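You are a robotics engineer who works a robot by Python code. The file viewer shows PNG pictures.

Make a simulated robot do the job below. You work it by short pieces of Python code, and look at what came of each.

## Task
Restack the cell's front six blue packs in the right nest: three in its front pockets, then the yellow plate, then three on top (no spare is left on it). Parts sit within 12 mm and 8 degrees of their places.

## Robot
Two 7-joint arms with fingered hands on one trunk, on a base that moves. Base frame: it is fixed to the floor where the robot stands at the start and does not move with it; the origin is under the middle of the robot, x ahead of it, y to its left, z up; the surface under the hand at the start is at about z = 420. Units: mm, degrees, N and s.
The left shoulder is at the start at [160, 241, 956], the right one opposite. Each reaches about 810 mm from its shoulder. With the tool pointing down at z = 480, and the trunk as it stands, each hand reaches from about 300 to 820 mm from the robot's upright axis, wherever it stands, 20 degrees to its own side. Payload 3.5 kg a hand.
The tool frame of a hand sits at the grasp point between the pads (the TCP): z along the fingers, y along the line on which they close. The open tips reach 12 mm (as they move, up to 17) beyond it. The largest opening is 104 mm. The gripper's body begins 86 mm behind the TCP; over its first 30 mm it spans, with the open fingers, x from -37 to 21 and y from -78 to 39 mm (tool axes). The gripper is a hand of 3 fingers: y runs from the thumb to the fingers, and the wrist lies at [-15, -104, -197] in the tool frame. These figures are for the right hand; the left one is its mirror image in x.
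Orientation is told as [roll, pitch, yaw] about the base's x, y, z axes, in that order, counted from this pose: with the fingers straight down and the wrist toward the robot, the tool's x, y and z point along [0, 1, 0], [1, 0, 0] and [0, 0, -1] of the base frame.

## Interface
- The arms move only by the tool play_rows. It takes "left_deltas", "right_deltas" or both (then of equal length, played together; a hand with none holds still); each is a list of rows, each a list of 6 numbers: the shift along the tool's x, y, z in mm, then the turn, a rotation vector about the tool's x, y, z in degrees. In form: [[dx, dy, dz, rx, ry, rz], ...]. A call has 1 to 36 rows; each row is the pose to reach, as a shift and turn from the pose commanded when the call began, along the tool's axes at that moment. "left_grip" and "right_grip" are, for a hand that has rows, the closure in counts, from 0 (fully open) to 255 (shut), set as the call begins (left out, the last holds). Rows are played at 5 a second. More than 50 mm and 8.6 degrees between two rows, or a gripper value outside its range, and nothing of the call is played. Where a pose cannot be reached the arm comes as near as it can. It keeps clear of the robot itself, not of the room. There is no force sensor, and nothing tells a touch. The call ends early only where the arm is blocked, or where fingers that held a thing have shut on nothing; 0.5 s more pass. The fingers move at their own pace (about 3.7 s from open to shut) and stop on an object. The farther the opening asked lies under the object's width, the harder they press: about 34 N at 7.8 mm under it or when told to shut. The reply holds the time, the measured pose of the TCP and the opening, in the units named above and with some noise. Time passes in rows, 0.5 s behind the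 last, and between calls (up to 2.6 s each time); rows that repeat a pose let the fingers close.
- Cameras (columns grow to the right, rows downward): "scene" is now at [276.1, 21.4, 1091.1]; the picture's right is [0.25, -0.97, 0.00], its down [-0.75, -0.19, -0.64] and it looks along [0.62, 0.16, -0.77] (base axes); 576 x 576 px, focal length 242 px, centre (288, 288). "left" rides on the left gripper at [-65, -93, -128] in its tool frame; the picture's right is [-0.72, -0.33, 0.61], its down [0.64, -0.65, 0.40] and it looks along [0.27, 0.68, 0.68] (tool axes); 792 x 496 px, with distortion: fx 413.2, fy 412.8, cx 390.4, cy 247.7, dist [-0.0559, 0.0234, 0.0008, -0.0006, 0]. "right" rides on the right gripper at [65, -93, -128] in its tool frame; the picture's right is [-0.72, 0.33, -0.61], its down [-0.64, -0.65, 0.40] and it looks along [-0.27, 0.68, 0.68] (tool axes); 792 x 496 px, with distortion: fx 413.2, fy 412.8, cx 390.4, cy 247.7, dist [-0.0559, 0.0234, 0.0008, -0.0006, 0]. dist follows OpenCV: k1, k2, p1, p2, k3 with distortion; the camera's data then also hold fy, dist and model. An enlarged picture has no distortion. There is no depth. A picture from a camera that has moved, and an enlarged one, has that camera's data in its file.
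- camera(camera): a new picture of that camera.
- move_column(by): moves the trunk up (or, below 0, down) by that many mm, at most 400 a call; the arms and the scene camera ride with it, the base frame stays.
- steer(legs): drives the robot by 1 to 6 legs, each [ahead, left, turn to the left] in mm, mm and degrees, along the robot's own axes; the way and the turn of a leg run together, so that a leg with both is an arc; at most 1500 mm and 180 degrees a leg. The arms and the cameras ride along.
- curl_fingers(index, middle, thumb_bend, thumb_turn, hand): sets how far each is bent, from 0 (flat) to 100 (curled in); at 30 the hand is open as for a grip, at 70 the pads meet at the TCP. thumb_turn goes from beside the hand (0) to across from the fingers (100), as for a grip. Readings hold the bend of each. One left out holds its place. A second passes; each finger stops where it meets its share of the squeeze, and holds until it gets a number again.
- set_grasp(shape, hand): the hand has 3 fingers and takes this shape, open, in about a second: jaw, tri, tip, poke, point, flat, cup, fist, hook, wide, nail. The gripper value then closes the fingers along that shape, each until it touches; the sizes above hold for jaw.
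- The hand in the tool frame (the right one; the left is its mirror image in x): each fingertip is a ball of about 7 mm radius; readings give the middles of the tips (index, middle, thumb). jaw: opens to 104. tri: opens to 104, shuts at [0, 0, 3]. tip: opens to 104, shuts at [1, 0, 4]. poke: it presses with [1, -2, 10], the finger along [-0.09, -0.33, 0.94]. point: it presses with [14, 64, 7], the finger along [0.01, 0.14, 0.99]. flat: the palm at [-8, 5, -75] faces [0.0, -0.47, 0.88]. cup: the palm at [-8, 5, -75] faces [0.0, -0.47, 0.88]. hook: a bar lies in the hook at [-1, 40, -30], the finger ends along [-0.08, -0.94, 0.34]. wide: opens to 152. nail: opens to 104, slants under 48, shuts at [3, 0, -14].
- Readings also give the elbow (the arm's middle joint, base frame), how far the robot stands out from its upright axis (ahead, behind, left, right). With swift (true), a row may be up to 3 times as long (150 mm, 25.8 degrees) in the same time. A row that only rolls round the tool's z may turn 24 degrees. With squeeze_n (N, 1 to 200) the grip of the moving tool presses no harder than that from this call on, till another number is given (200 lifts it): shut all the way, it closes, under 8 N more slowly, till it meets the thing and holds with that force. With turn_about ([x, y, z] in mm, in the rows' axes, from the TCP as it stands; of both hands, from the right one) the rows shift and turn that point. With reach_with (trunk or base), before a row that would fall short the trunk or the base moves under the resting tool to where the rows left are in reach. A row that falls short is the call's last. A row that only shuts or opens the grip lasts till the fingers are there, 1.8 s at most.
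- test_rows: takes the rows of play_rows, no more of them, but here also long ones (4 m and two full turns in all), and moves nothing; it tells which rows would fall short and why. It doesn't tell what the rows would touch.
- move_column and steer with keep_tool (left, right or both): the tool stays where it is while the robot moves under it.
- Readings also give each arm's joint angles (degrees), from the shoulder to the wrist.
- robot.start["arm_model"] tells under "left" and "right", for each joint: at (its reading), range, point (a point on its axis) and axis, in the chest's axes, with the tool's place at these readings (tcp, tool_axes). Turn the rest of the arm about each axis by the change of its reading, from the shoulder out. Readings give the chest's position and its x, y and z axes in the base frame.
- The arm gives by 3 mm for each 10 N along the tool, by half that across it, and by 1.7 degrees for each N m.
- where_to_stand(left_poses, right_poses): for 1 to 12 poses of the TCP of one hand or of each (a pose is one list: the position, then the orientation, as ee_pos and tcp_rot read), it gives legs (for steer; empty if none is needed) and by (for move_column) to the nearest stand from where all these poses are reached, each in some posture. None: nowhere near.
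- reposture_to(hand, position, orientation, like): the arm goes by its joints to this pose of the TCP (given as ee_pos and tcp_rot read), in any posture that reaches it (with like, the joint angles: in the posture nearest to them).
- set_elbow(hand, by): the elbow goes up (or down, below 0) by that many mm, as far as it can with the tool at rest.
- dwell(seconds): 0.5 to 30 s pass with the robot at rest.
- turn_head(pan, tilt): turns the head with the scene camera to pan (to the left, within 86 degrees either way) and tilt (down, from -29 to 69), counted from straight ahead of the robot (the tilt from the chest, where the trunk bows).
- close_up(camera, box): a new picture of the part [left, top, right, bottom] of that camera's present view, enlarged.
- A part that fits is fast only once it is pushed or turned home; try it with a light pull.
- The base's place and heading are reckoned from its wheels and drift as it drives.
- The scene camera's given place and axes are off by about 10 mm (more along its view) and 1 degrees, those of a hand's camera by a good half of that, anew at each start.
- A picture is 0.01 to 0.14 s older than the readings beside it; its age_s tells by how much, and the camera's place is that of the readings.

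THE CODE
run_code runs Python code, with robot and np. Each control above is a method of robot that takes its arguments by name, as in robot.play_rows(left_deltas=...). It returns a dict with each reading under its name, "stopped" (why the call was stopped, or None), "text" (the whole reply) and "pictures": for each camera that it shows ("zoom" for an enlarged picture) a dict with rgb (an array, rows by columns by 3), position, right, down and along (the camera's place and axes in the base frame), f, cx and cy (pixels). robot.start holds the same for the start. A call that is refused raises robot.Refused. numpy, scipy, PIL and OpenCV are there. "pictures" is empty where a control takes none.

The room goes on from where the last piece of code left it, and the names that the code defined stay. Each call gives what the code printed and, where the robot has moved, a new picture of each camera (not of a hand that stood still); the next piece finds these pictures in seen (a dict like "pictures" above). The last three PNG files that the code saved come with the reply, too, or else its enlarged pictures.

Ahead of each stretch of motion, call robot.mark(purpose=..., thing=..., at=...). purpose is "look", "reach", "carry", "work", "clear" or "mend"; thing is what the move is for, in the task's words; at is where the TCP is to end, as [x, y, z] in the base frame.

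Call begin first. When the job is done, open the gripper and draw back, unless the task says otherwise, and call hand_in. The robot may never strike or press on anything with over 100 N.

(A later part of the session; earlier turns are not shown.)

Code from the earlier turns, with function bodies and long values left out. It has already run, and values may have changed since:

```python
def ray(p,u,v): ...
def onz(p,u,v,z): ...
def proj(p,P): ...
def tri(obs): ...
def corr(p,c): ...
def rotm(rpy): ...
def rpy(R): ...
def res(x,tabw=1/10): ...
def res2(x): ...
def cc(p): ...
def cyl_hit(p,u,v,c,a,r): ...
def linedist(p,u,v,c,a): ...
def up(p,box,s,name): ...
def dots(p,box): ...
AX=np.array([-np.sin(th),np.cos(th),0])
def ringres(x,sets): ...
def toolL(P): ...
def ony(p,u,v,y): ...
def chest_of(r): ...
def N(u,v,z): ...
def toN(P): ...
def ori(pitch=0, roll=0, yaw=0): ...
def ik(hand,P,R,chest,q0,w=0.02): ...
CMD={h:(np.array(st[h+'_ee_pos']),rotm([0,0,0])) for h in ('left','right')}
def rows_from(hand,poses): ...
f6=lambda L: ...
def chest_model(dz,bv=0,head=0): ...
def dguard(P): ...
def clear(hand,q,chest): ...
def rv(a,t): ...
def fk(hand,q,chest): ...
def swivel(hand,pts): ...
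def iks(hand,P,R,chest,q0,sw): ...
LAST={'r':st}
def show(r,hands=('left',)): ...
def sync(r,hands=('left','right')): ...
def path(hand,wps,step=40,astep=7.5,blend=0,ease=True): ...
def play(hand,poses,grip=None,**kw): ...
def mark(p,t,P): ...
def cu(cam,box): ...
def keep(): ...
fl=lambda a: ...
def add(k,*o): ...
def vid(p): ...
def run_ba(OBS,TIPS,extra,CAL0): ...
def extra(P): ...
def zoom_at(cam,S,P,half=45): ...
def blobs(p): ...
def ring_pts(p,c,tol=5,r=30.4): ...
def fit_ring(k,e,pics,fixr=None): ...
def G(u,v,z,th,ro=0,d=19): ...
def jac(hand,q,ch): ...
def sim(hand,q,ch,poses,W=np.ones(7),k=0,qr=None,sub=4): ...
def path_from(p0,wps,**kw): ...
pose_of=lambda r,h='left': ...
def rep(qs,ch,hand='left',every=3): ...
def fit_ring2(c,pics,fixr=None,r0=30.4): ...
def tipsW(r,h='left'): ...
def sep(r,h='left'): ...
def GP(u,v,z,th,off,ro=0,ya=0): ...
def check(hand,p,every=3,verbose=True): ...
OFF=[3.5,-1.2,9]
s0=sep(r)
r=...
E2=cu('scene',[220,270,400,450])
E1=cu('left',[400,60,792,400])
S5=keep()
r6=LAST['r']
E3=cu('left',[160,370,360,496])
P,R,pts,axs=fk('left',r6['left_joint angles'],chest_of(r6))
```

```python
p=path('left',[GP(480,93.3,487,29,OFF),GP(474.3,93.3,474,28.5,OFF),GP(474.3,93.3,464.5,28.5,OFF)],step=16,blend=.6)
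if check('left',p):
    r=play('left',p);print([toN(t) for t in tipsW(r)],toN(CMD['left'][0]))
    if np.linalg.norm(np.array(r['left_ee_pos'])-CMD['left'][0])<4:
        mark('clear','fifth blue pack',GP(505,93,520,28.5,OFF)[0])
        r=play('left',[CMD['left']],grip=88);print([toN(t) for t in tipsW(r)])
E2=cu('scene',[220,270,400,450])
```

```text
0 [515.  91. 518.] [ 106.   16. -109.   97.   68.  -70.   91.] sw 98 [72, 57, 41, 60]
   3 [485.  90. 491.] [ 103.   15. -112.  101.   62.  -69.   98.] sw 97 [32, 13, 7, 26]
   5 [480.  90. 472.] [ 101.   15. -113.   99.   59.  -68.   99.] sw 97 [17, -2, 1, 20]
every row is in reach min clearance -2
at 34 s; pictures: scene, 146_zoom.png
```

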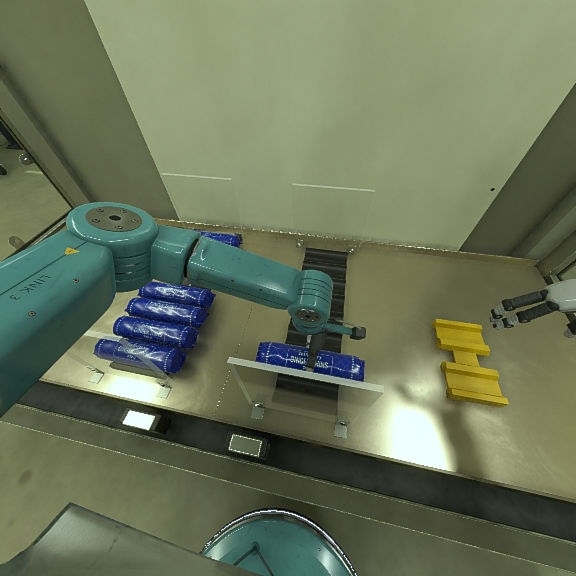

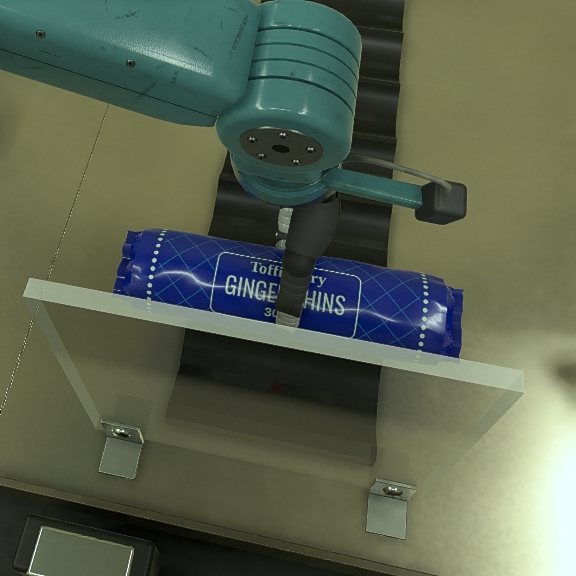

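```python
def clear(hand,q,chest):
    P,R,pts,axs=fk(hand,q,chest);s=1 if hand=='right' else -1
    T=lambda v:P+R@(np.array(v,float)*[s,1,1])
    out={}
    out['fore']=dguard([pts[5]+t*(pts[4]-pts[5]) for t in np.linspace(0.2,1.4,14)]).min()-42
    a=axs[5];b=axs[6];c=np.cross(a,b)
    out['wrist']=dguard([pts[5]+t*a+33*(np.cos(w)*b+np.sin(w)*c) for t in (-37,0,37) for w in np.linspace(0,6.28,20)]).min()
    out['cam']=dguard([T([65,-93,-128]),T([69,-103,-138])]).min()-18
    out['hand']=min(dguard([T([-15,-71,-153]),T([-15,-50,-125])]).min()-36,dguard([T([-5,-20,-95])]).min()-28)
    return {k:round(float(v)) for k,v in out.items()}
p=path('left',[GP(480,93.3,487,30,OFF),GP(474.5,93.3,474,30,OFF),GP(474.5,93.3,465,30,OFF)],step=16,blend=.6)
if check('left',p):
    r=play('left',p);print([toN(t) for t in tipsW(r)],toN(CMD['left'][0]))
    if np.linalg.norm(np.array(r['left_ee_pos'])-CMD['left'][0])<4:
        mark('clear','fifth blue pack',GP(505,93,520,30,OFF)[0])
        r=play('left',[CMD['left']],grip=88);print([toN(t) for t in tipsW(r)])
E2=cu('scene',[220,270,400,450])
```

```text
0 [515.  91. 518.] [ 106.   16. -109.   97.   69.  -70.   91.] sw 98 [73, 61, 44, 60]
   3 [485.  90. 491.] [ 103.   15. -112.  100.   63.  -69.   96.] sw 97 [36, 24, 13, 30]
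   5 [480.  90. 472.] [ 101.   15. -113.   98.   61.  -67.   97.] sw 97 [22, 16, 8, 25]
every row is in reach min clearance 8
t 36.0 stopped None base [-3.6, 93.3, 0.4] chest [159.7, 90.5, 919.7]
left uvz [479.8  89.1 471.6] rot [0.0, 30.0, 2.8] w 50.3 q [100.8, 14.4, -113.0, 98.1, 61.1, -67.3, 97.1] sw 97 {'fore': 21, 'wrist': 15, 'cam': 7, 'hand': 24}
   bend [49.0, 49.0, 53.0, 100.0] tips [[-4.5, 34.2, 3.9], [10.4, 34.9, 3.9], [0.5, -35.9, 3.3]]
[array([507.48,  84.59, 451.12]), array([508.12,  99.49, 450.77]), array([447.08,  89.7 , 486.69])] [480.04  89.8  472.19]
t 37.5 stopped None base [-3.6, 93.3, 0.4] chest [160.1, 91.3, 919.1]
left uvz [479.3  89.1 473.1] rot [-0.1, 29.9, 2.7] w 70.3 q [100.8, 14.5, -112.9, 98.3, 61.0, -67.4, 97.2] sw 97 {'fore': 22, 'wrist': 15, 'cam': 7, 'hand': 25}
   bend [44.0, 44.0, 43.0, 99.0] tips [[-6.5, 40.4, 4.6], [10.9, 41.1, 4.3], [0.7, -43.3, 2.5]]
[array([512.03,  82.44, 448.98]), array([512.83,  99.84, 448.87]), array([440.54,  89.89, 492.52])]
at 38 s; pictures: scene, left, 151_zoom.png
```

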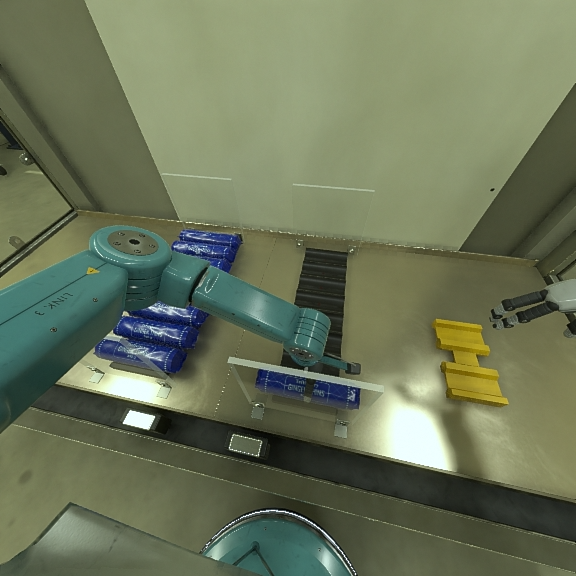

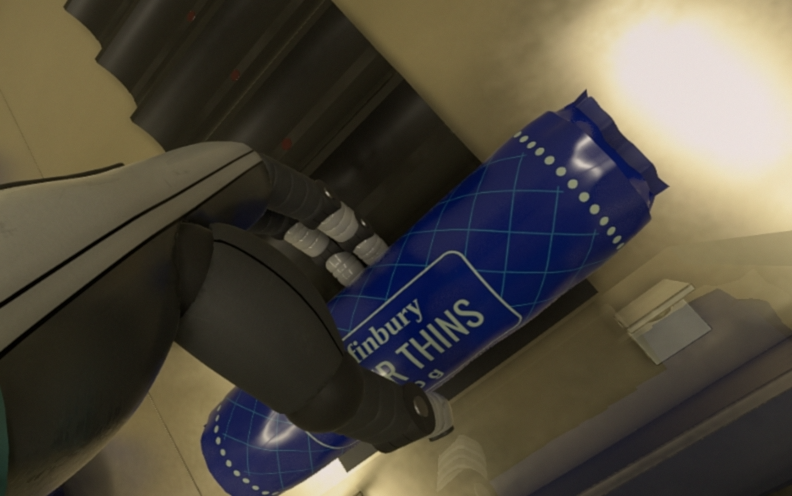

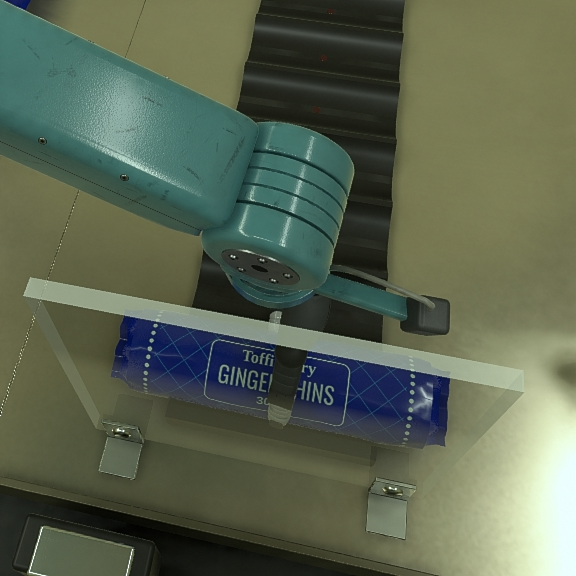

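```python
def FP(u,v,z,th,tip,ro=0):
    # pose that puts the tool point 'tip' at u,z and the grasp middle at v
    R=ori(th,ro);P=N(u,v,z)-R@np.array(tip,float)
    P=P+AX*(v-toN(P+R@[1.2,0,11])[1]);return P,R
def back(pose,d,up=0): return pose[0]-pose[1][:,2]*d+np.array([0,0,up]),pose[1]
TI=[[-5.6,39.5,4.3],[11,39.3,4.3],[0.2,-40.5,2.7]]
def tiprel(g,c): 
    for t in TI:
        d=toN(g[0]+g[1]@t)-c;print('   tip',d.round(1),'dist',np.hypot(d[0],d[2]).round(1),'alpha',np.degrees(np.arctan2(d[2],abs(d[0]))).round(1))
for ro in (6,10):
    g6=FP(811.5+33.6,535.7,457.3+18.8,-20,TI[0],ro);tiprel(g6,[811.5,535.7,457.3])
    p=path('left',[back(CMD['left'],45),(N(570,110,555),ori(24)),(N(700,330,570),ori(2,ro/2)),back(g6,0,75),back(g6,0,25)],blend=.9)
    qs=sim('left',r['left_joint angles'],chest_of(r),p+[g6]);rep(qs,chest_of(r),every=2)
    print(robot.test_rows(left_deltas=rows_from('left',p+[g6]))['text'])
```

```text
tip [33.6 -7.5 18.8] dist 38.5 alpha 29.2
   tip [32.8  9.  20.4] dist 38.6 alpha 31.8
   tip [-42.3  -1.9  -6.5] dist 42.8 alpha -8.7
   0 [490.  90. 489.] [ 103.   15. -112.   98.   64.  -68.   95.] sw 97 [38, 28, 18, 35]
   2 [545. 103. 539.] [ 109.   18. -109.   97.   68.  -70.   89.] sw 99 [96, 85, 66, 82]
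   4 [594. 151. 558.] [ 113.   25. -109.   99.   64.  -68.   85.] sw 102 [123, 117, 100, 116]
   6 [634. 219. 562.] [ 114.   35. -112.  100.   57.  -63.   81.] sw 104 [134, 132, 118, 136]
   8 [674. 286. 567.] [ 115.   43. -113.   99.   51.  -56.   76.] sw 106 [136, 158, 138, 168]
   10 [712. 354. 567.] [ 114.   50. -114.   94.   44.  -47.   72.] sw 108 [127, 150, 164, 180]
   12 [748. 422. 557.] [ 111.   53. -114.   85.   36.  -35.   72.] sw 111 [110, 145, 188, 188]
   14 [784. 491. 548.] [ 104.   54. -110.   70.   25.  -21.   76.] sw 113 [91, 151, 199, 206]
   16 [806. 533. 512.] [ 91.  48. -98.  50.  11.  -9.  82.] sw 109 [53, 160, 214, 218]
   18 [806. 533. 467.] [ 82.  39. -86.  34.   4.  -1.  81.] sw 101 [17, 160, 214, 218]
every row is in reach
left fingertips at the last pose, as now bent (base frame): [[819.0, 570.0, 475.0], [817.0, 587.0, 478.0], [739.0, 572.0, 449.0]]
   tip [33.6 -7.9 18.8] dist 38.5 alpha 29.2
   tip [32.4  8.5 21.4] dist 38.9 alpha 33.5
   tip [-42.5  -2.4  -6.1] dist 42.9 alpha -8.2
   0 [490.  90. 489.] [ 103.   15. -112.   98.   64.  -68.   95.] sw 97 [38, 28, 18, 35]
   2 [545. 103. 539.] [ 109.   18. -109.   97.   68.  -70.   89.] sw 99 [96, 85, 66, 82]
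   4 [594. 151. 558.] [ 113.   25. -109.   98.   64.  -68.   85.] sw 102 [123, 117, 99, 116]
   6 [634. 218. 562.] [ 115.   34. -112.  100.   58.  -64.   81.] sw 105 [134, 132, 118, 136]
   8 [674. 286. 567.] [ 116.   42. -114.   99.   51.  -58.   76.] sw 107 [138, 156, 137, 166]
   10 [712. 353. 567.] [ 115.   48. -115.   94.   44.  -49.   73.] sw 109 [129, 152, 162, 182]
   12 [748. 422. 558.] [ 111.   52. -115.   86.   34.  -39.   73.] sw 111 [113, 145, 191, 188]
   14 [784. 491. 548.] [ 105.   53. -112.   72.   22.  -26.   78.] sw 113 [94, 151, 201, 206]
   16 [806. 533. 512.] [  92.   48. -101.   53.    6.  -15.   87.] sw 110 [56, 160, 216, 218]
   18 [806. 533. 467.] [ 83.  40. -89.  38.  -6.  -8.  91.] sw 103 [19, 160, 216, 218]
every row is in reach
left fingertips at the last pose, as now bent (base frame): [[819.0, 570.0, 475.0], [817.0, 586.0, 479.0], [739.0, 572.0, 449.0]]
at 38 s; pictures: scene
```

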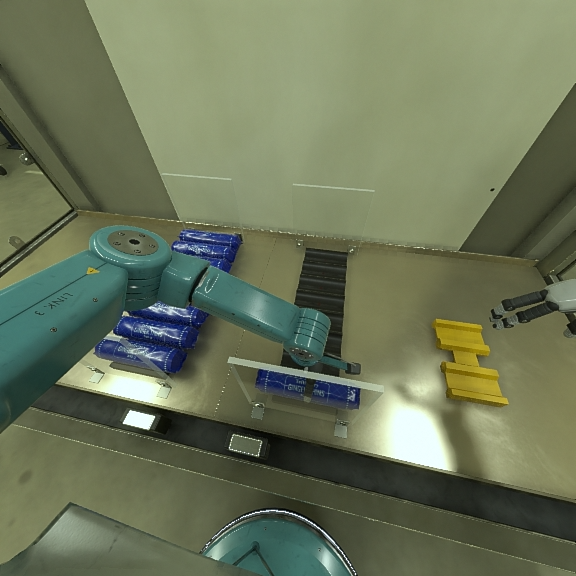

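```python
TI=[[-5.6,38.0,4.3],[11,37.8,4.3],[0.2,-39.2,2.8]]
g6=FP(811.5+33.6,535.7,457.3+18.8,-21,TI[0],8);tiprel(g6,[811.5,535.7,457.3])
p=path('left',[back(CMD['left'],45),(N(570,110,555),ori(24)),(N(700,330,570),ori(2,4)),back(g6,0,75),back(g6,0,28)],blend=.9)
mark('reach','sixth blue pack',g6[0])
r=play('left',p);print([toN(t) for t in tipsW(r)],toN(CMD['left'][0]))
F1=cu('scene',[220,310,390,450]);E1=cu('left',[400,100,792,496]);E2=cu('scene',[140,205,246,311])
print(fit_ring2(N(476.5,1.5,457.5),[F1],1,30.8),fit_ring2(N(476.5,188.5,457.5),[F1],1,30.8))
for c in (N(811.5,442,457.3),N(878.7,444.8,457.3)): print(fit_ring2(c,[E1],1,30.8),fit_ring2(c,[E2],1,30.8))
```

```text
tip [33.6 -7.7 18.8] dist 38.5 alpha 29.2
   tip [32.6  8.8 20.9] dist 38.7 alpha 32.7
   tip [-39.3  -2.1  -6.7] dist 39.9 alpha -9.7
t 41.8 stopped None base [-3.6, 93.3, 0.4] chest [159.0, 91.9, 920.1]
left uvz [806.9 533.7 494.1] rot [8.1, -21.0, 2.8] w 69.3 q [85.9, 45.1, -91.2, 45.4, -0.4, -9.1, 87.8] sw 105 {'fore': 35, 'wrist': 159, 'cam': 215, 'hand': 217}
   bend [44.0, 44.0, 43.0, 99.0] tips [[-7.0, 41.4, 4.0], [10.9, 41.1, 4.3], [0.7, -43.3, 2.5]]
[array([847.34, 527.22, 504.32]), array([846.3 , 544.99, 506.29]), array([767.36, 534.77, 476.36])] [807.82 532.98 495.18]
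(array([476.2,   2. , 458. ]), 30.8, [6], 0.23) (array([475.8, 189.3, 457.4]), 30.8, [8], 0.1)
(array([807.4, 442.3, 457.3]), 30.8, [7], 0.12) (array([812.9, 440.6, 457.3]), 30.8, [10], 0.12)
(array([886.3, 445.2, 457.4]), 30.8, [4], 0.44) (array([878.9, 444.2, 456.7]), 30.8, [8], 0.28)
at 42 s; pictures: scene, left, 157_zoom.png, 158_zoom.png, 159_zoom.png
```

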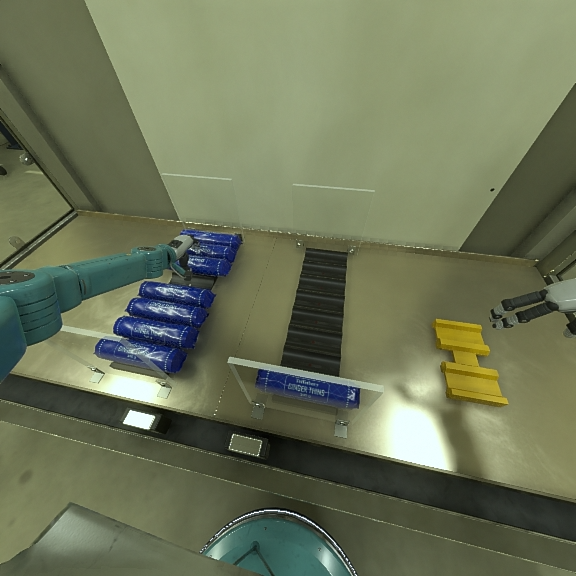

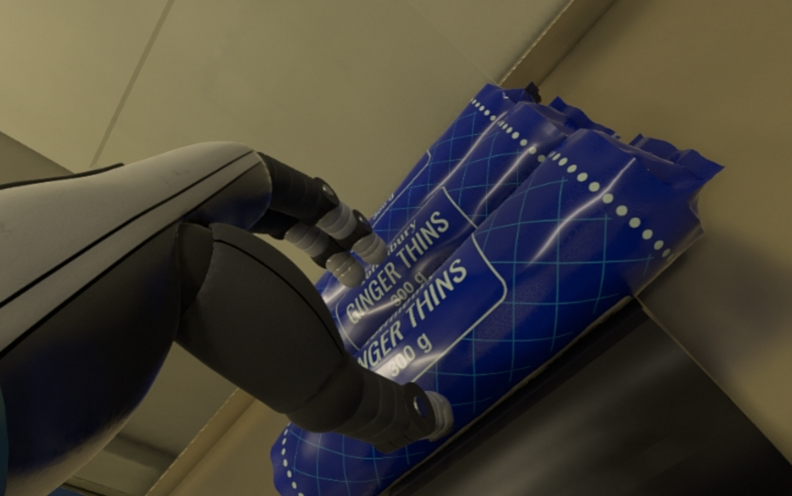

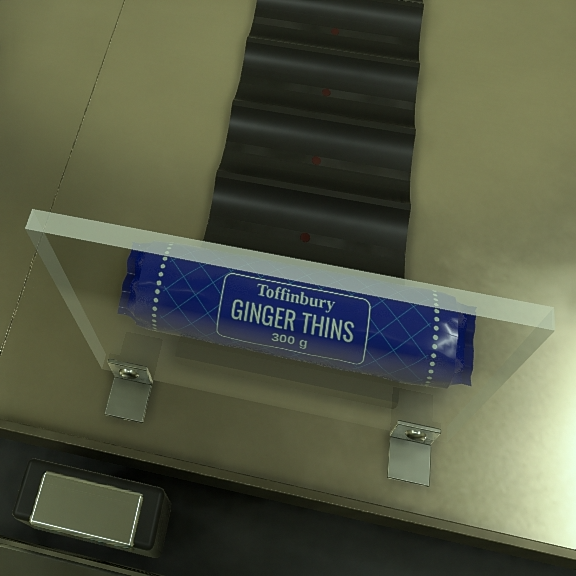

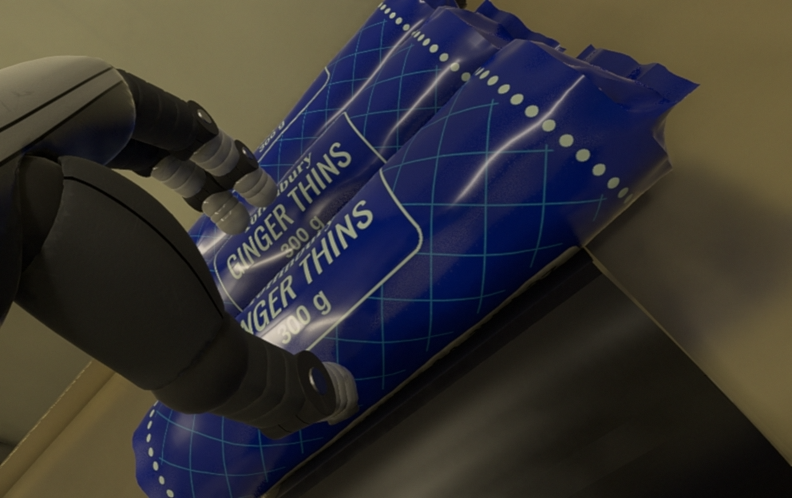

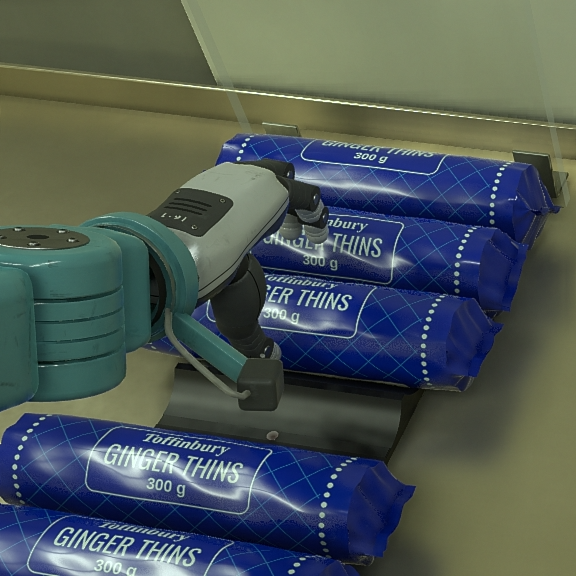

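```python
def err(r,h='left'): return toN(np.array(r[h+'_ee_pos'])-CMD[h][0])
r=play('left',[back(g6,0,d) for d in (22,12,4,0)],grip=104);print([toN(t) for t in tipsW(r)],err(r))
if np.linalg.norm(err(r))<3.5:
    r=play('left',[g6],grip=255,squeeze_n=25);print([toN(t) for t in tipsW(r)],err(r),sep(r))
E1=cu('left',[400,100,792,496])
```

```text
t 43.0 stopped None base [-3.6, 93.3, 0.4] chest [159.0, 91.9, 920.1]
left uvz [806.9 532.9 467. ] rot [8.1, -21.2, 2.8] w 63.5 q [79.9, 39.1, -80.7, 34.5, -7.8, -3.8, 87.1] sw 97 {'fore': 10, 'wrist': 158, 'cam': 214, 'hand': 217}
   bend [46.0, 46.0, 45.0, 100.0] tips [[-6.1, 37.2, 4.0], [11.8, 37.5, 4.0], [0.1, -39.8, 2.7]]
[array([843.31, 527.32, 475.96]), array([842.71, 545.04, 478.42]), array([770.75, 533.4 , 450.13])] [-0.93 -0.12 -0.18]
t 44.1 stopped None base [-3.6, 93.3, 0.4] chest [159.1, 91.9, 920.1]
left uvz [806.9 532.5 466.9] rot [8.1, -21.2, 2.7] w 52.6 q [80.0, 39.1, -80.8, 34.6, -7.7, -3.9, 87.1] sw 97 {'fore': 10, 'wrist': 159, 'cam': 215, 'hand': 217}
   bend [48.0, 49.0, 52.0, 100.0] tips [[-6.2, 34.7, 3.5], [11.7, 34.9, 4.5], [-0.5, -34.8, 3.0]]
[array([840.77, 526.7 , 475.4 ]), array([840.47, 544.56, 476.9 ]), array([775.53, 532.5 , 451.48])] [-0.95 -0.52 -0.28] 69.6
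at 44 s; pictures: scene, left, 163_zoom.png
```

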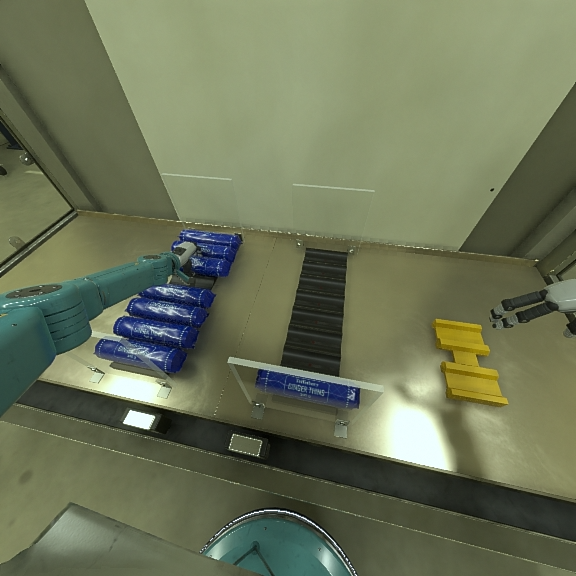

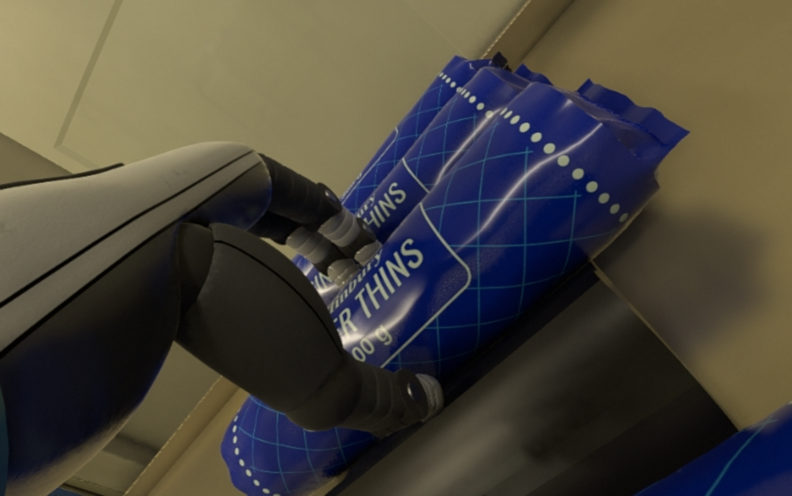

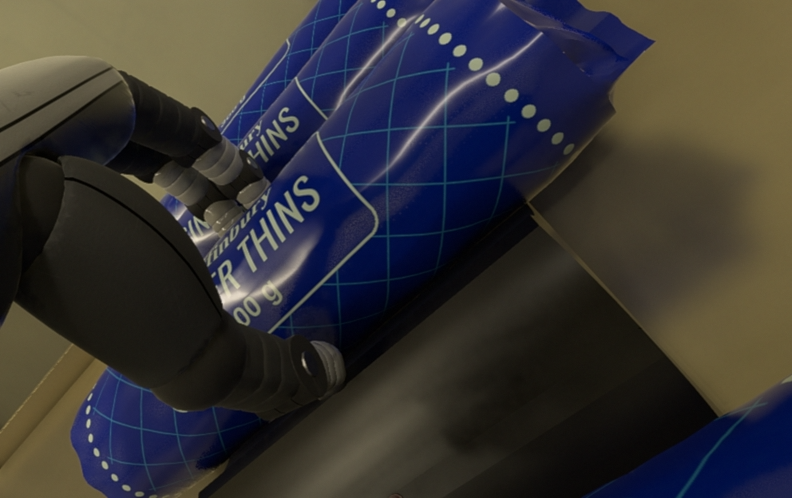

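```python
def inhand(r,c):
    P,R=CMD['left'];return R.T@(N(*c)-np.array(r['left_ee_pos']))
OFF=inhand(r,[810.6,535.7,457.3]);RO=8;print(OFF)
s0=sep(r)
mark('carry','sixth blue pack',GP(543.5,95,460,24,OFF,RO)[0])
r=play('left',[back(g6,0,d) for d in (5,16,34,55)]);print(s0,sep(r))
if not r['stopped'] and abs(sep(r)-s0)<1.5:
    p=path('left',[GP(790,515,548,-18,OFF,RO),GP(720,330,555,0,OFF,RO),GP(620,130,545,19,OFF,RO),GP(560,95,515,24,OFF,RO),GP(547,95,488,24,OFF,RO)],step=36,blend=1)
    if check('left',p): r=play('left',p);print(err(r),sep(r))
E2=cu('scene',[220,270,400,450]);E1=cu('left',[400,60,792,400])
print(fit_ring2(N(547,1.5,487),[E2],1,30.8),fit_ring2(N(547,188.5,487),[E2],1,30.8),fit_ring2(N(547,1.5,487),[E1],1,30.8))
```

```text
[ 1.78  0.04 10.65]
t 45.5 stopped None base [-3.6, 93.3, 0.4] chest [159.4, 92.1, 920.0]
left uvz [807.2 533.1 519.8] rot [8.1, -21.0, 2.8] w 50.6 q [91.4, 48.9, -97.3, 52.5, 6.5, -12.2, 84.8] sw 108 {'fore': 56, 'wrist': 160, 'cam': 216, 'hand': 218}
   bend [49.0, 49.0, 55.0, 100.0] tips [[-6.2, 34.7, 3.5], [11.7, 34.9, 4.5], [-0.5, -34.8, 3.0]]
69.6 69.6
   0 [800. 525. 536.] [  96.   52. -102.   61.   12.  -17.   83.] sw 110 [70, 154, 209, 212]
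   3 [760. 438. 561.] [ 109.   53. -112.   83.   30.  -37.   73.] sw 110 [107, 146, 193, 193]
   6 [723. 338. 564.] [ 113.   44. -113.   91.   42.  -53.   72.] sw 107 [131, 166, 168, 197]
   9 [678. 241. 561.] [ 113.   32. -111.   92.   53.  -64.   75.] sw 104 [147, 152, 144, 165]
   12 [631. 146. 555.] [ 111.   18. -108.   87.   63.  -72.   77.] sw 101 [138, 139, 121, 144]
   15 [559.  92. 513.] [ 105.   10. -108.   87.   64.  -75.   84.] sw 98 [84, 82, 65, 87]
   16 [551.  92. 497.] [ 104.    9. -110.   87.   63.  -74.   86.] sw 97 [70, 71, 57, 79]
every row is in reach min clearance 57
t 49.3 stopped None base [-3.6, 93.3, 0.4] chest [159.3, 90.4, 917.9]
left uvz [550.2  91.3 495.6] rot [8.1, 24.0, 2.7] w 50.5 q [105.8, 8.7, -112.6, 87.1, 64.6, -71.7, 86.8] sw 101 {'fore': 69, 'wrist': 68, 'cam': 55, 'hand': 77}
   bend [49.0, 49.0, 55.0, 100.0] tips [[-6.2, 34.7, 3.5], [11.7, 34.9, 4.5], [1.7, -35.3, 2.5]]
[-0.93 -0.48 -1.82] 70.1
(array([544.9,   1.4, 487.1]), 30.8, [9], 0.34) (array([545. , 188.5, 486.8]), 30.8, [9], 0.25) (array([550.1,   0.2, 489.1]), 30.8, [8], 0.05)
at 49 s; pictures: scene, left, 168_zoom.png, 169_zoom.png
```

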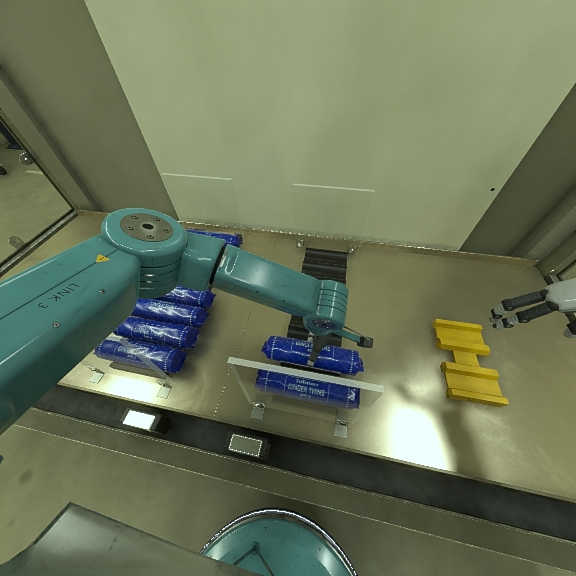

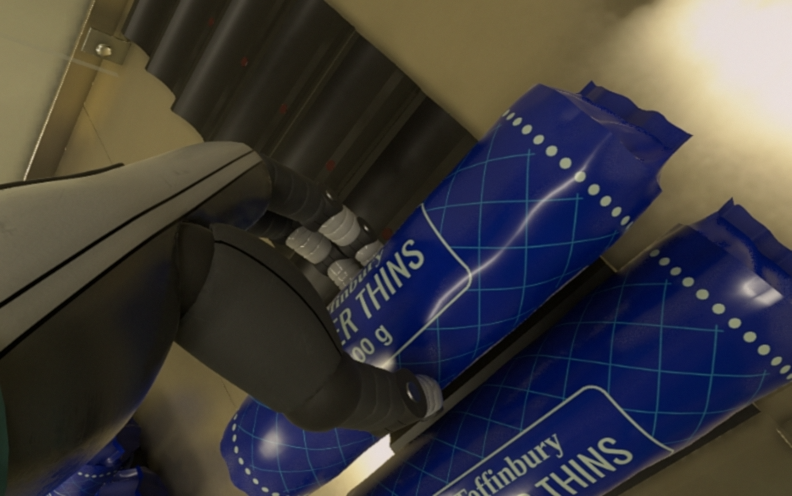

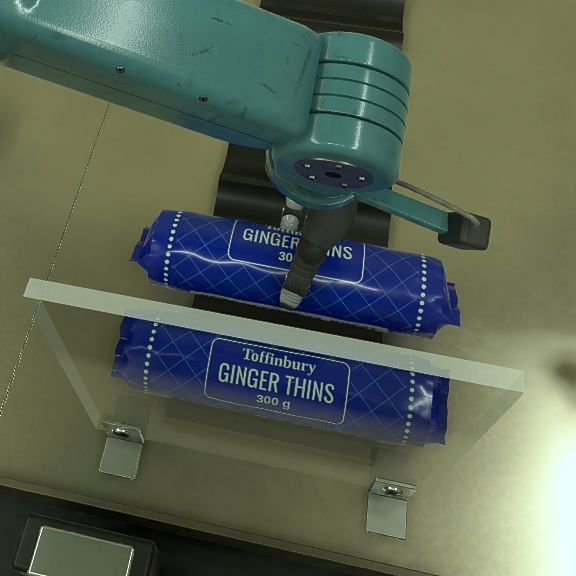

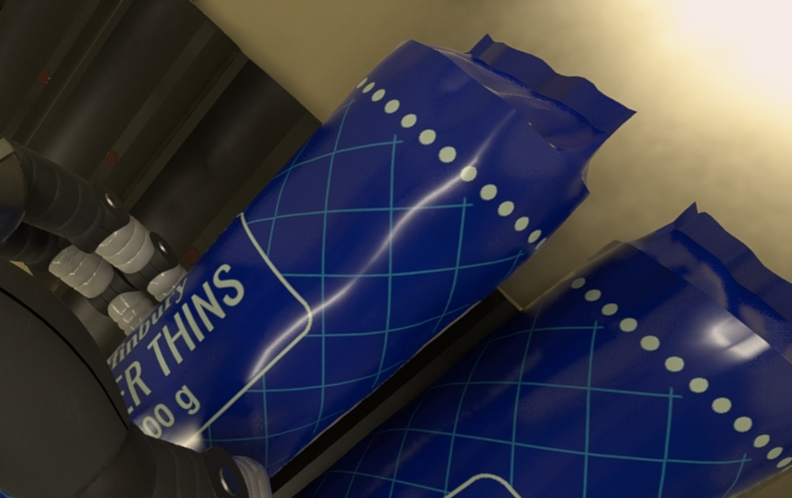

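```python
r=play('left',[GP(545,95,z,24,OFF,RO) for z in (482,472,465,461.5)]);print([toN(t) for t in tipsW(r)],err(r))
g4=FP(677.2-33.6+0.8,539.7,457.3+20.3,21,TI[2],4);tiprel(g4,[677.2,539.7,457.3])
if np.linalg.norm(err(r))<4:
    mark('clear','sixth blue pack',back(CMD['left'],45)[0])
    r=play('left',[CMD['left']],grip=98);print([toN(t) for t in tipsW(r)],err(r))
    p=path('left',[back(CMD['left'],45),(N(605,130,555),ori(23,7)),(N(670,400,565),ori(21,5)),back(g4,40,45),back(g4,10,20)],blend=.9)
    qs=sim('left',r['left_joint angles'],chest_of(r),p+[g4]);rep(qs[-1:],chest_of(r))
    if check('left',p):
        mark('reach','fourth blue pack',g4[0])
        r=play('left',p);print([toN(t) for t in tipsW(r)],err(r))
F1=cu('scene',[220,310,390,450]);E1=cu('left',[400,60,792,456]);E2=cu('scene',[125,225,231,331])
for u in (476.5,543.5): print(fit_ring2(N(u,1.5,457.5),[F1],1,30.8),fit_ring2(N(u,188.5,457.5),[F1],1,30.8))
for c in (N(677.2,446,457.3),N(610,441,457.3)): print(fit_ring2(c,[E1],1,30.8),fit_ring2(c,[E2],1,30.8))
```

```text
t 50.4 stopped None base [-3.6, 93.3, 0.4] chest [159.3, 90.1, 919.7]
left uvz [549.1  91.5 469.4] rot [8.0, 24.0, 2.7] w 50.2 q [102.3, 7.7, -113.6, 83.5, 62.2, -69.5, 86.3] sw 100 {'fore': 58, 'wrist': 62, 'cam': 53, 'hand': 76}
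   bend [49.0, 49.0, 55.0, 100.0] tips [[-6.2, 34.7, 3.5], [11.7, 34.9, 4.5], [0.6, -34.8, 3.7]]
[array([579.05,  85.78, 451.33]), array([579.91, 103.64, 452.62]), array([515.89,  92.76, 480.28])] [-0.02 -0.22 -1.52]
   tip [38.6 -7.3 -9.1] dist 39.7 alpha -13.3
   tip [38.8  9.3 -8. ] dist 39.6 alpha -11.6
   tip [-32.8  -1.6  20.3] dist 38.6 alpha 31.8
t 51.7 stopped None base [-3.6, 93.3, 0.4] chest [159.0, 90.1, 919.7]
left uvz [549.5  91.9 469.6] rot [8.0, 23.9, 2.6] w 65.3 q [102.4, 7.7, -113.6, 83.6, 62.2, -69.6, 86.3] sw 100 {'fore': 58, 'wrist': 62, 'cam': 53, 'hand': 76}
   bend [45.0, 45.0, 45.0, 100.0] tips [[-5.8, 39.1, 3.1], [11.6, 39.3, 4.3], [0.0, -40.9, 3.2]]
[array([583.6 ,  86.43, 450.21]), array([584.38, 103.82, 451.26]), array([510.78,  92.57, 483.27])] [ 0.3   0.16 -1.32]
   0 [682. 538. 466.] [  97.   47. -105.   45.   97.  -43.    1.] sw 113 [78, 188, 182, 202]
   0 [557.  89. 489.] [ 104.    8. -112.   84.   64.  -71.   85.] sw 100 [72, 75, 63, 85]
   3 [609. 150. 554.] [ 112.   20. -109.   89.   70.  -71.   75.] sw 103 [140, 138, 116, 138]
   6 [637. 263. 560.] [ 114.   36. -111.   92.   70.  -65.   63.] sw 105 [153, 165, 143, 168]
   9 [665. 378. 564.] [ 115.   48. -111.   85.   75.  -59.   44.] sw 106 [148, 185, 182, 193]
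   12 [688. 492. 554.] [ 111.   53. -108.   67.   86.  -53.   19.] sw 108 [136, 203, 191, 211]
   15 [686. 537. 495.] [ 101.   50. -106.   51.   95.  -46.    4.] sw 112 [97, 192, 186, 205]
every row is in reach min clearance 63
t 55.5 stopped None base [-3.6, 93.3, 0.4] chest [159.2, 90.1, 919.4]
left uvz [684.7 536.2 494.8] rot [4.1, 21.1, 2.8] w 65.4 q [100.4, 49.7, -103.8, 50.9, 93.0, -47.1, 4.5] sw 110 {'fore': 95, 'wrist': 192, 'cam': 186, 'hand': 205}
   bend [45.0, 45.0, 45.0, 100.0] tips [[-5.8, 39.1, 3.1], [11.6, 39.3, 4.3], [0.0, -40.9, 3.2]]
[array([719.91, 530.62, 477.45]), array([720.15, 548.06, 477.42]), array([645.4 , 536.54, 506.55])] [-0.86 -0.79 -0.66]
(array([476.2,   2. , 457.9]), 30.8, [6], 0.08) (array([475.8, 189.5, 457.1]), 30.8, [8], 0.17)
(array([542.6,   0.7, 457.6]), 30.8, [9], 0.21) (array([543.2, 188.1, 457.6]), 30.8, [8], 0.15)
(array([677.3, 447.1, 456.1]), 30.8, [9], 0.12) (array([676.7, 446. , 457.6]), 30.8, [8], 0.07)
(array([609.6, 443. , 454.3]), 30.8, [9], 0.15) (array([610.6, 442.6, 456.9]), 30.8, [7], 0.13)
at 55 s; pictures: scene, left, 175_zoom.png, 176_zoom.png, 177_zoom.png
```

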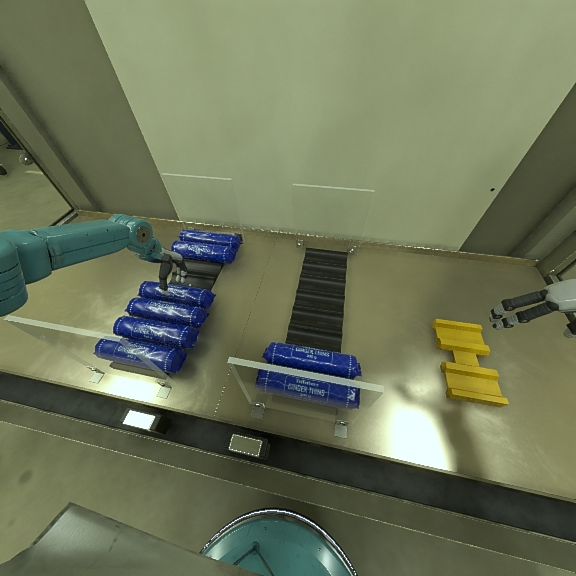

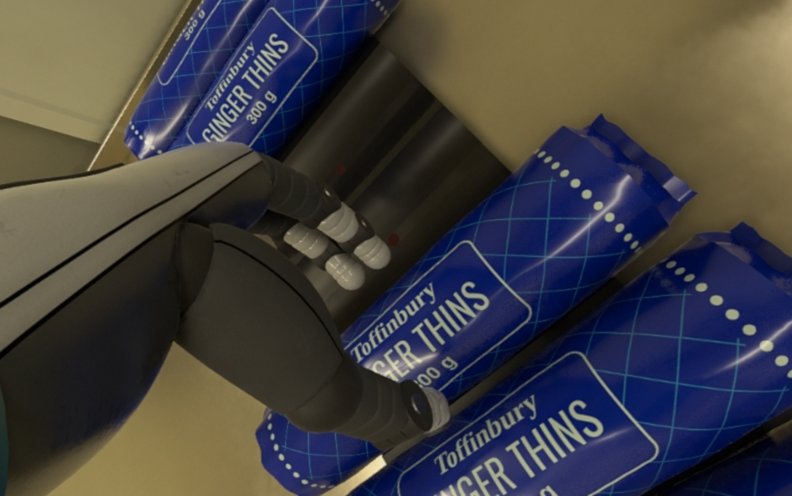

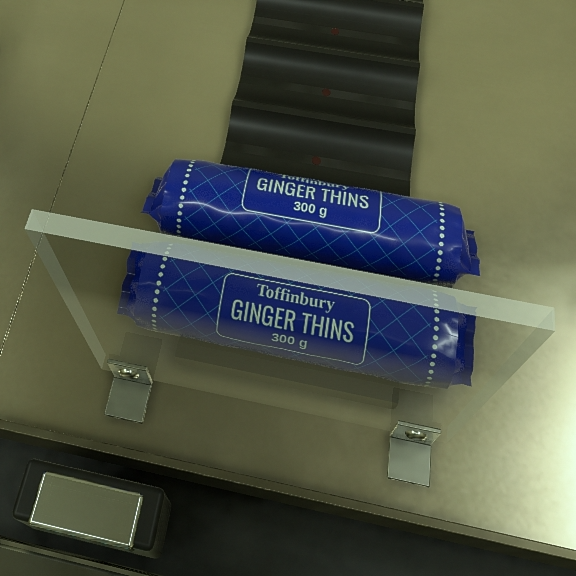

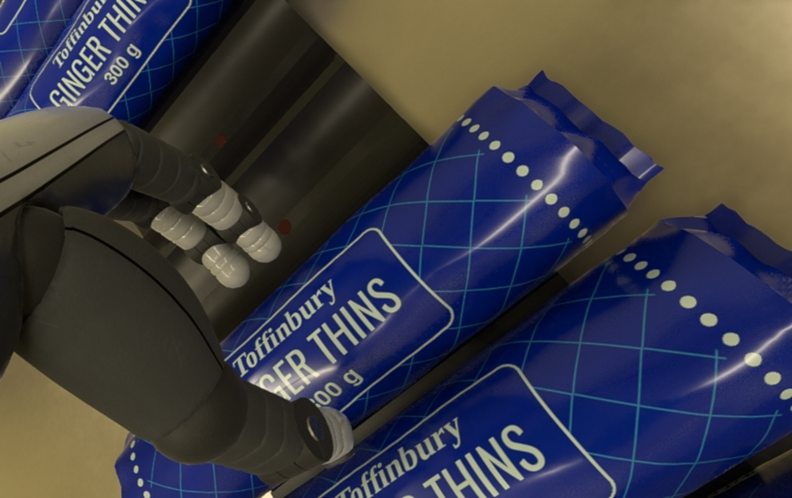

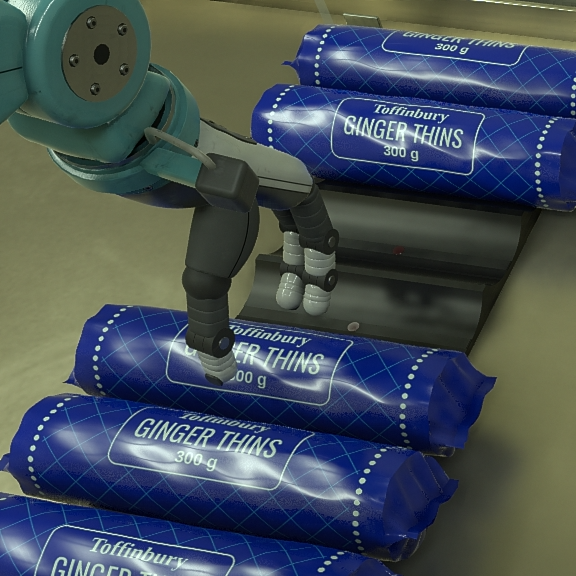

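```python
g4=(g4[0]+N(2,0,0.5),g4[1])
r=play('left',[back(g4,4,17),back(g4,0,11),back(g4,0,4),g4]);print([toN(t) for t in tipsW(r)],err(r))
def grip_lift(g,c,name,at,lift):
    global OFF
    r=play('left',[g],grip=255,squeeze_n=25);print([toN(t) for t in tipsW(r)],err(r),sep(r))
    OFF=inhand(r,c);s0=sep(r);print('OFF',OFF)
    if not 66<s0<73: return False
    mark('carry',name,at)
    r=play('left',lift);print(s0,sep(r))
    return (not r['stopped']) and abs(sep(r)-s0)<1.5
RO=4
if np.linalg.norm(err(r))<3 and grip_lift(g4,[677,539.7,457.3],'fourth blue pack',N(616,92,469),[back(g4,0,d) for d in (5,16,34,55)]):
    p=path('left',[GP(677,520,548,21,OFF,RO),GP(650,300,555,22,OFF,RO),GP(625,115,540,24,OFF,RO),GP(618,95,512,24,OFF,RO),GP(613,95,488,24,OFF,RO)],step=38,blend=1)
    if check('left',p): r=play('left',p);print(err(r),sep(r))
    E2=cu('scene',[220,270,400,450])
    print(fit_ring2(N(613,1.5,487),[E2],1,30.8),fit_ring2(N(613,188.5,487),[E2],1,30.8))
```

```text
t 56.7 stopped None base [-3.6, 93.3, 0.4] chest [159.8, 91.4, 918.9]
left uvz [683.2 538.1 465.3] rot [4.2, 21.1, 2.9] w 65.4 q [97.6, 46.5, -105.9, 45.3, 97.3, -43.5, 1.2] sw 114 {'fore': 80, 'wrist': 190, 'cam': 184, 'hand': 204}
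   bend [45.0, 45.0, 45.0, 100.0] tips [[-5.8, 39.1, 3.1], [11.6, 39.3, 4.3], [0.0, -40.9, 3.2]]
[array([718.41, 532.57, 447.94]), array([718.63, 550.01, 447.94]), array([643.89, 538.36, 477.05])] [-0.79  0.39 -1.35]
t 58.2 stopped None base [-3.6, 93.3, 0.4] chest [159.8, 91.5, 918.9]
left uvz [683.7 536.8 466.3] rot [4.1, 21.2, 3.0] w 50.7 q [97.7, 46.6, -105.9, 45.4, 97.2, -43.5, 1.4] sw 114 {'fore': 80, 'wrist': 190, 'cam': 185, 'hand': 204}
   bend [51.0, 51.0, 50.0, 100.0] tips [[-6.7, 31.9, 4.7], [10.6, 30.8, 3.5], [-0.2, -38.1, 1.9]]
[array([711.62, 530.5 , 449.95]), array([711.44, 547.67, 452.61]), array([647.52, 536.67, 478.3 ])] [-0.26 -0.94 -0.35] 69.45
OFF [ 2.14 -3.06 10.99]
t 59.5 stopped None base [-3.6, 93.3, 0.4] chest [160.2, 91.7, 918.8]
left uvz [685.  539.5 521.1] rot [4.2, 21.0, 2.9] w 49.5 q [105.1, 52.7, -106.0, 56.3, 92.0, -49.2, 7.1] sw 110 {'fore': 111, 'wrist': 196, 'cam': 186, 'hand': 205}
   bend [51.0, 51.0, 52.0, 100.0] tips [[-6.7, 31.9, 4.7], [9.3, 31.6, 4.1], [-0.2, -38.1, 1.9]]
69.45 69.85
   0 [684. 529. 537.] [ 108.   54. -107.   61.   90.  -51.   11.] sw 109 [121, 197, 185, 205]
   3 [673. 431. 560.] [ 113.   52. -109.   79.   79.  -56.   34.] sw 107 [141, 189, 187, 199]
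   6 [660. 323. 563.] [ 114.   43. -110.   87.   74.  -61.   52.] sw 105 [152, 197, 168, 203]
   9 [646. 215. 557.] [ 113.   29. -109.   86.   72.  -66.   65.] sw 103 [159, 169, 155, 175]
   12 [631. 113. 539.] [ 109.   12. -108.   76.   73.  -68.   71.] sw 101 [144, 153, 140, 160]
   14 [620.  92. 497.] [ 105.    7. -109.   70.   70.  -65.   73.] sw 101 [116, 132, 128, 148]
every row is in reach min clearance 116
t 62.9 stopped None base [-3.6, 93.3, 0.4] chest [159.8, 91.5, 919.4]
left uvz [620.3  92.9 495.1] rot [3.8, 23.9, 3.0] w 49.1 q [105.3, 7.3, -110.9, 70.6, 70.6, -64.1, 73.9] sw 102 {'fore': 116, 'wrist': 131, 'cam': 128, 'hand': 147}
   bend [51.0, 51.0, 52.0, 99.0] tips [[-6.7, 31.9, 4.7], [10.5, 31.4, 3.9], [-0.5, -38.0, 2.9]]
[ 0.1   0.84 -1.54] 69.65
(array([609.3,   1.2, 487.5]), 30.8, [8], 0.27) (array([612.6, 188.3, 486.4]), 30.8, [7], 0.28)
at 63 s; pictures: scene, left, 184_zoom.png
```

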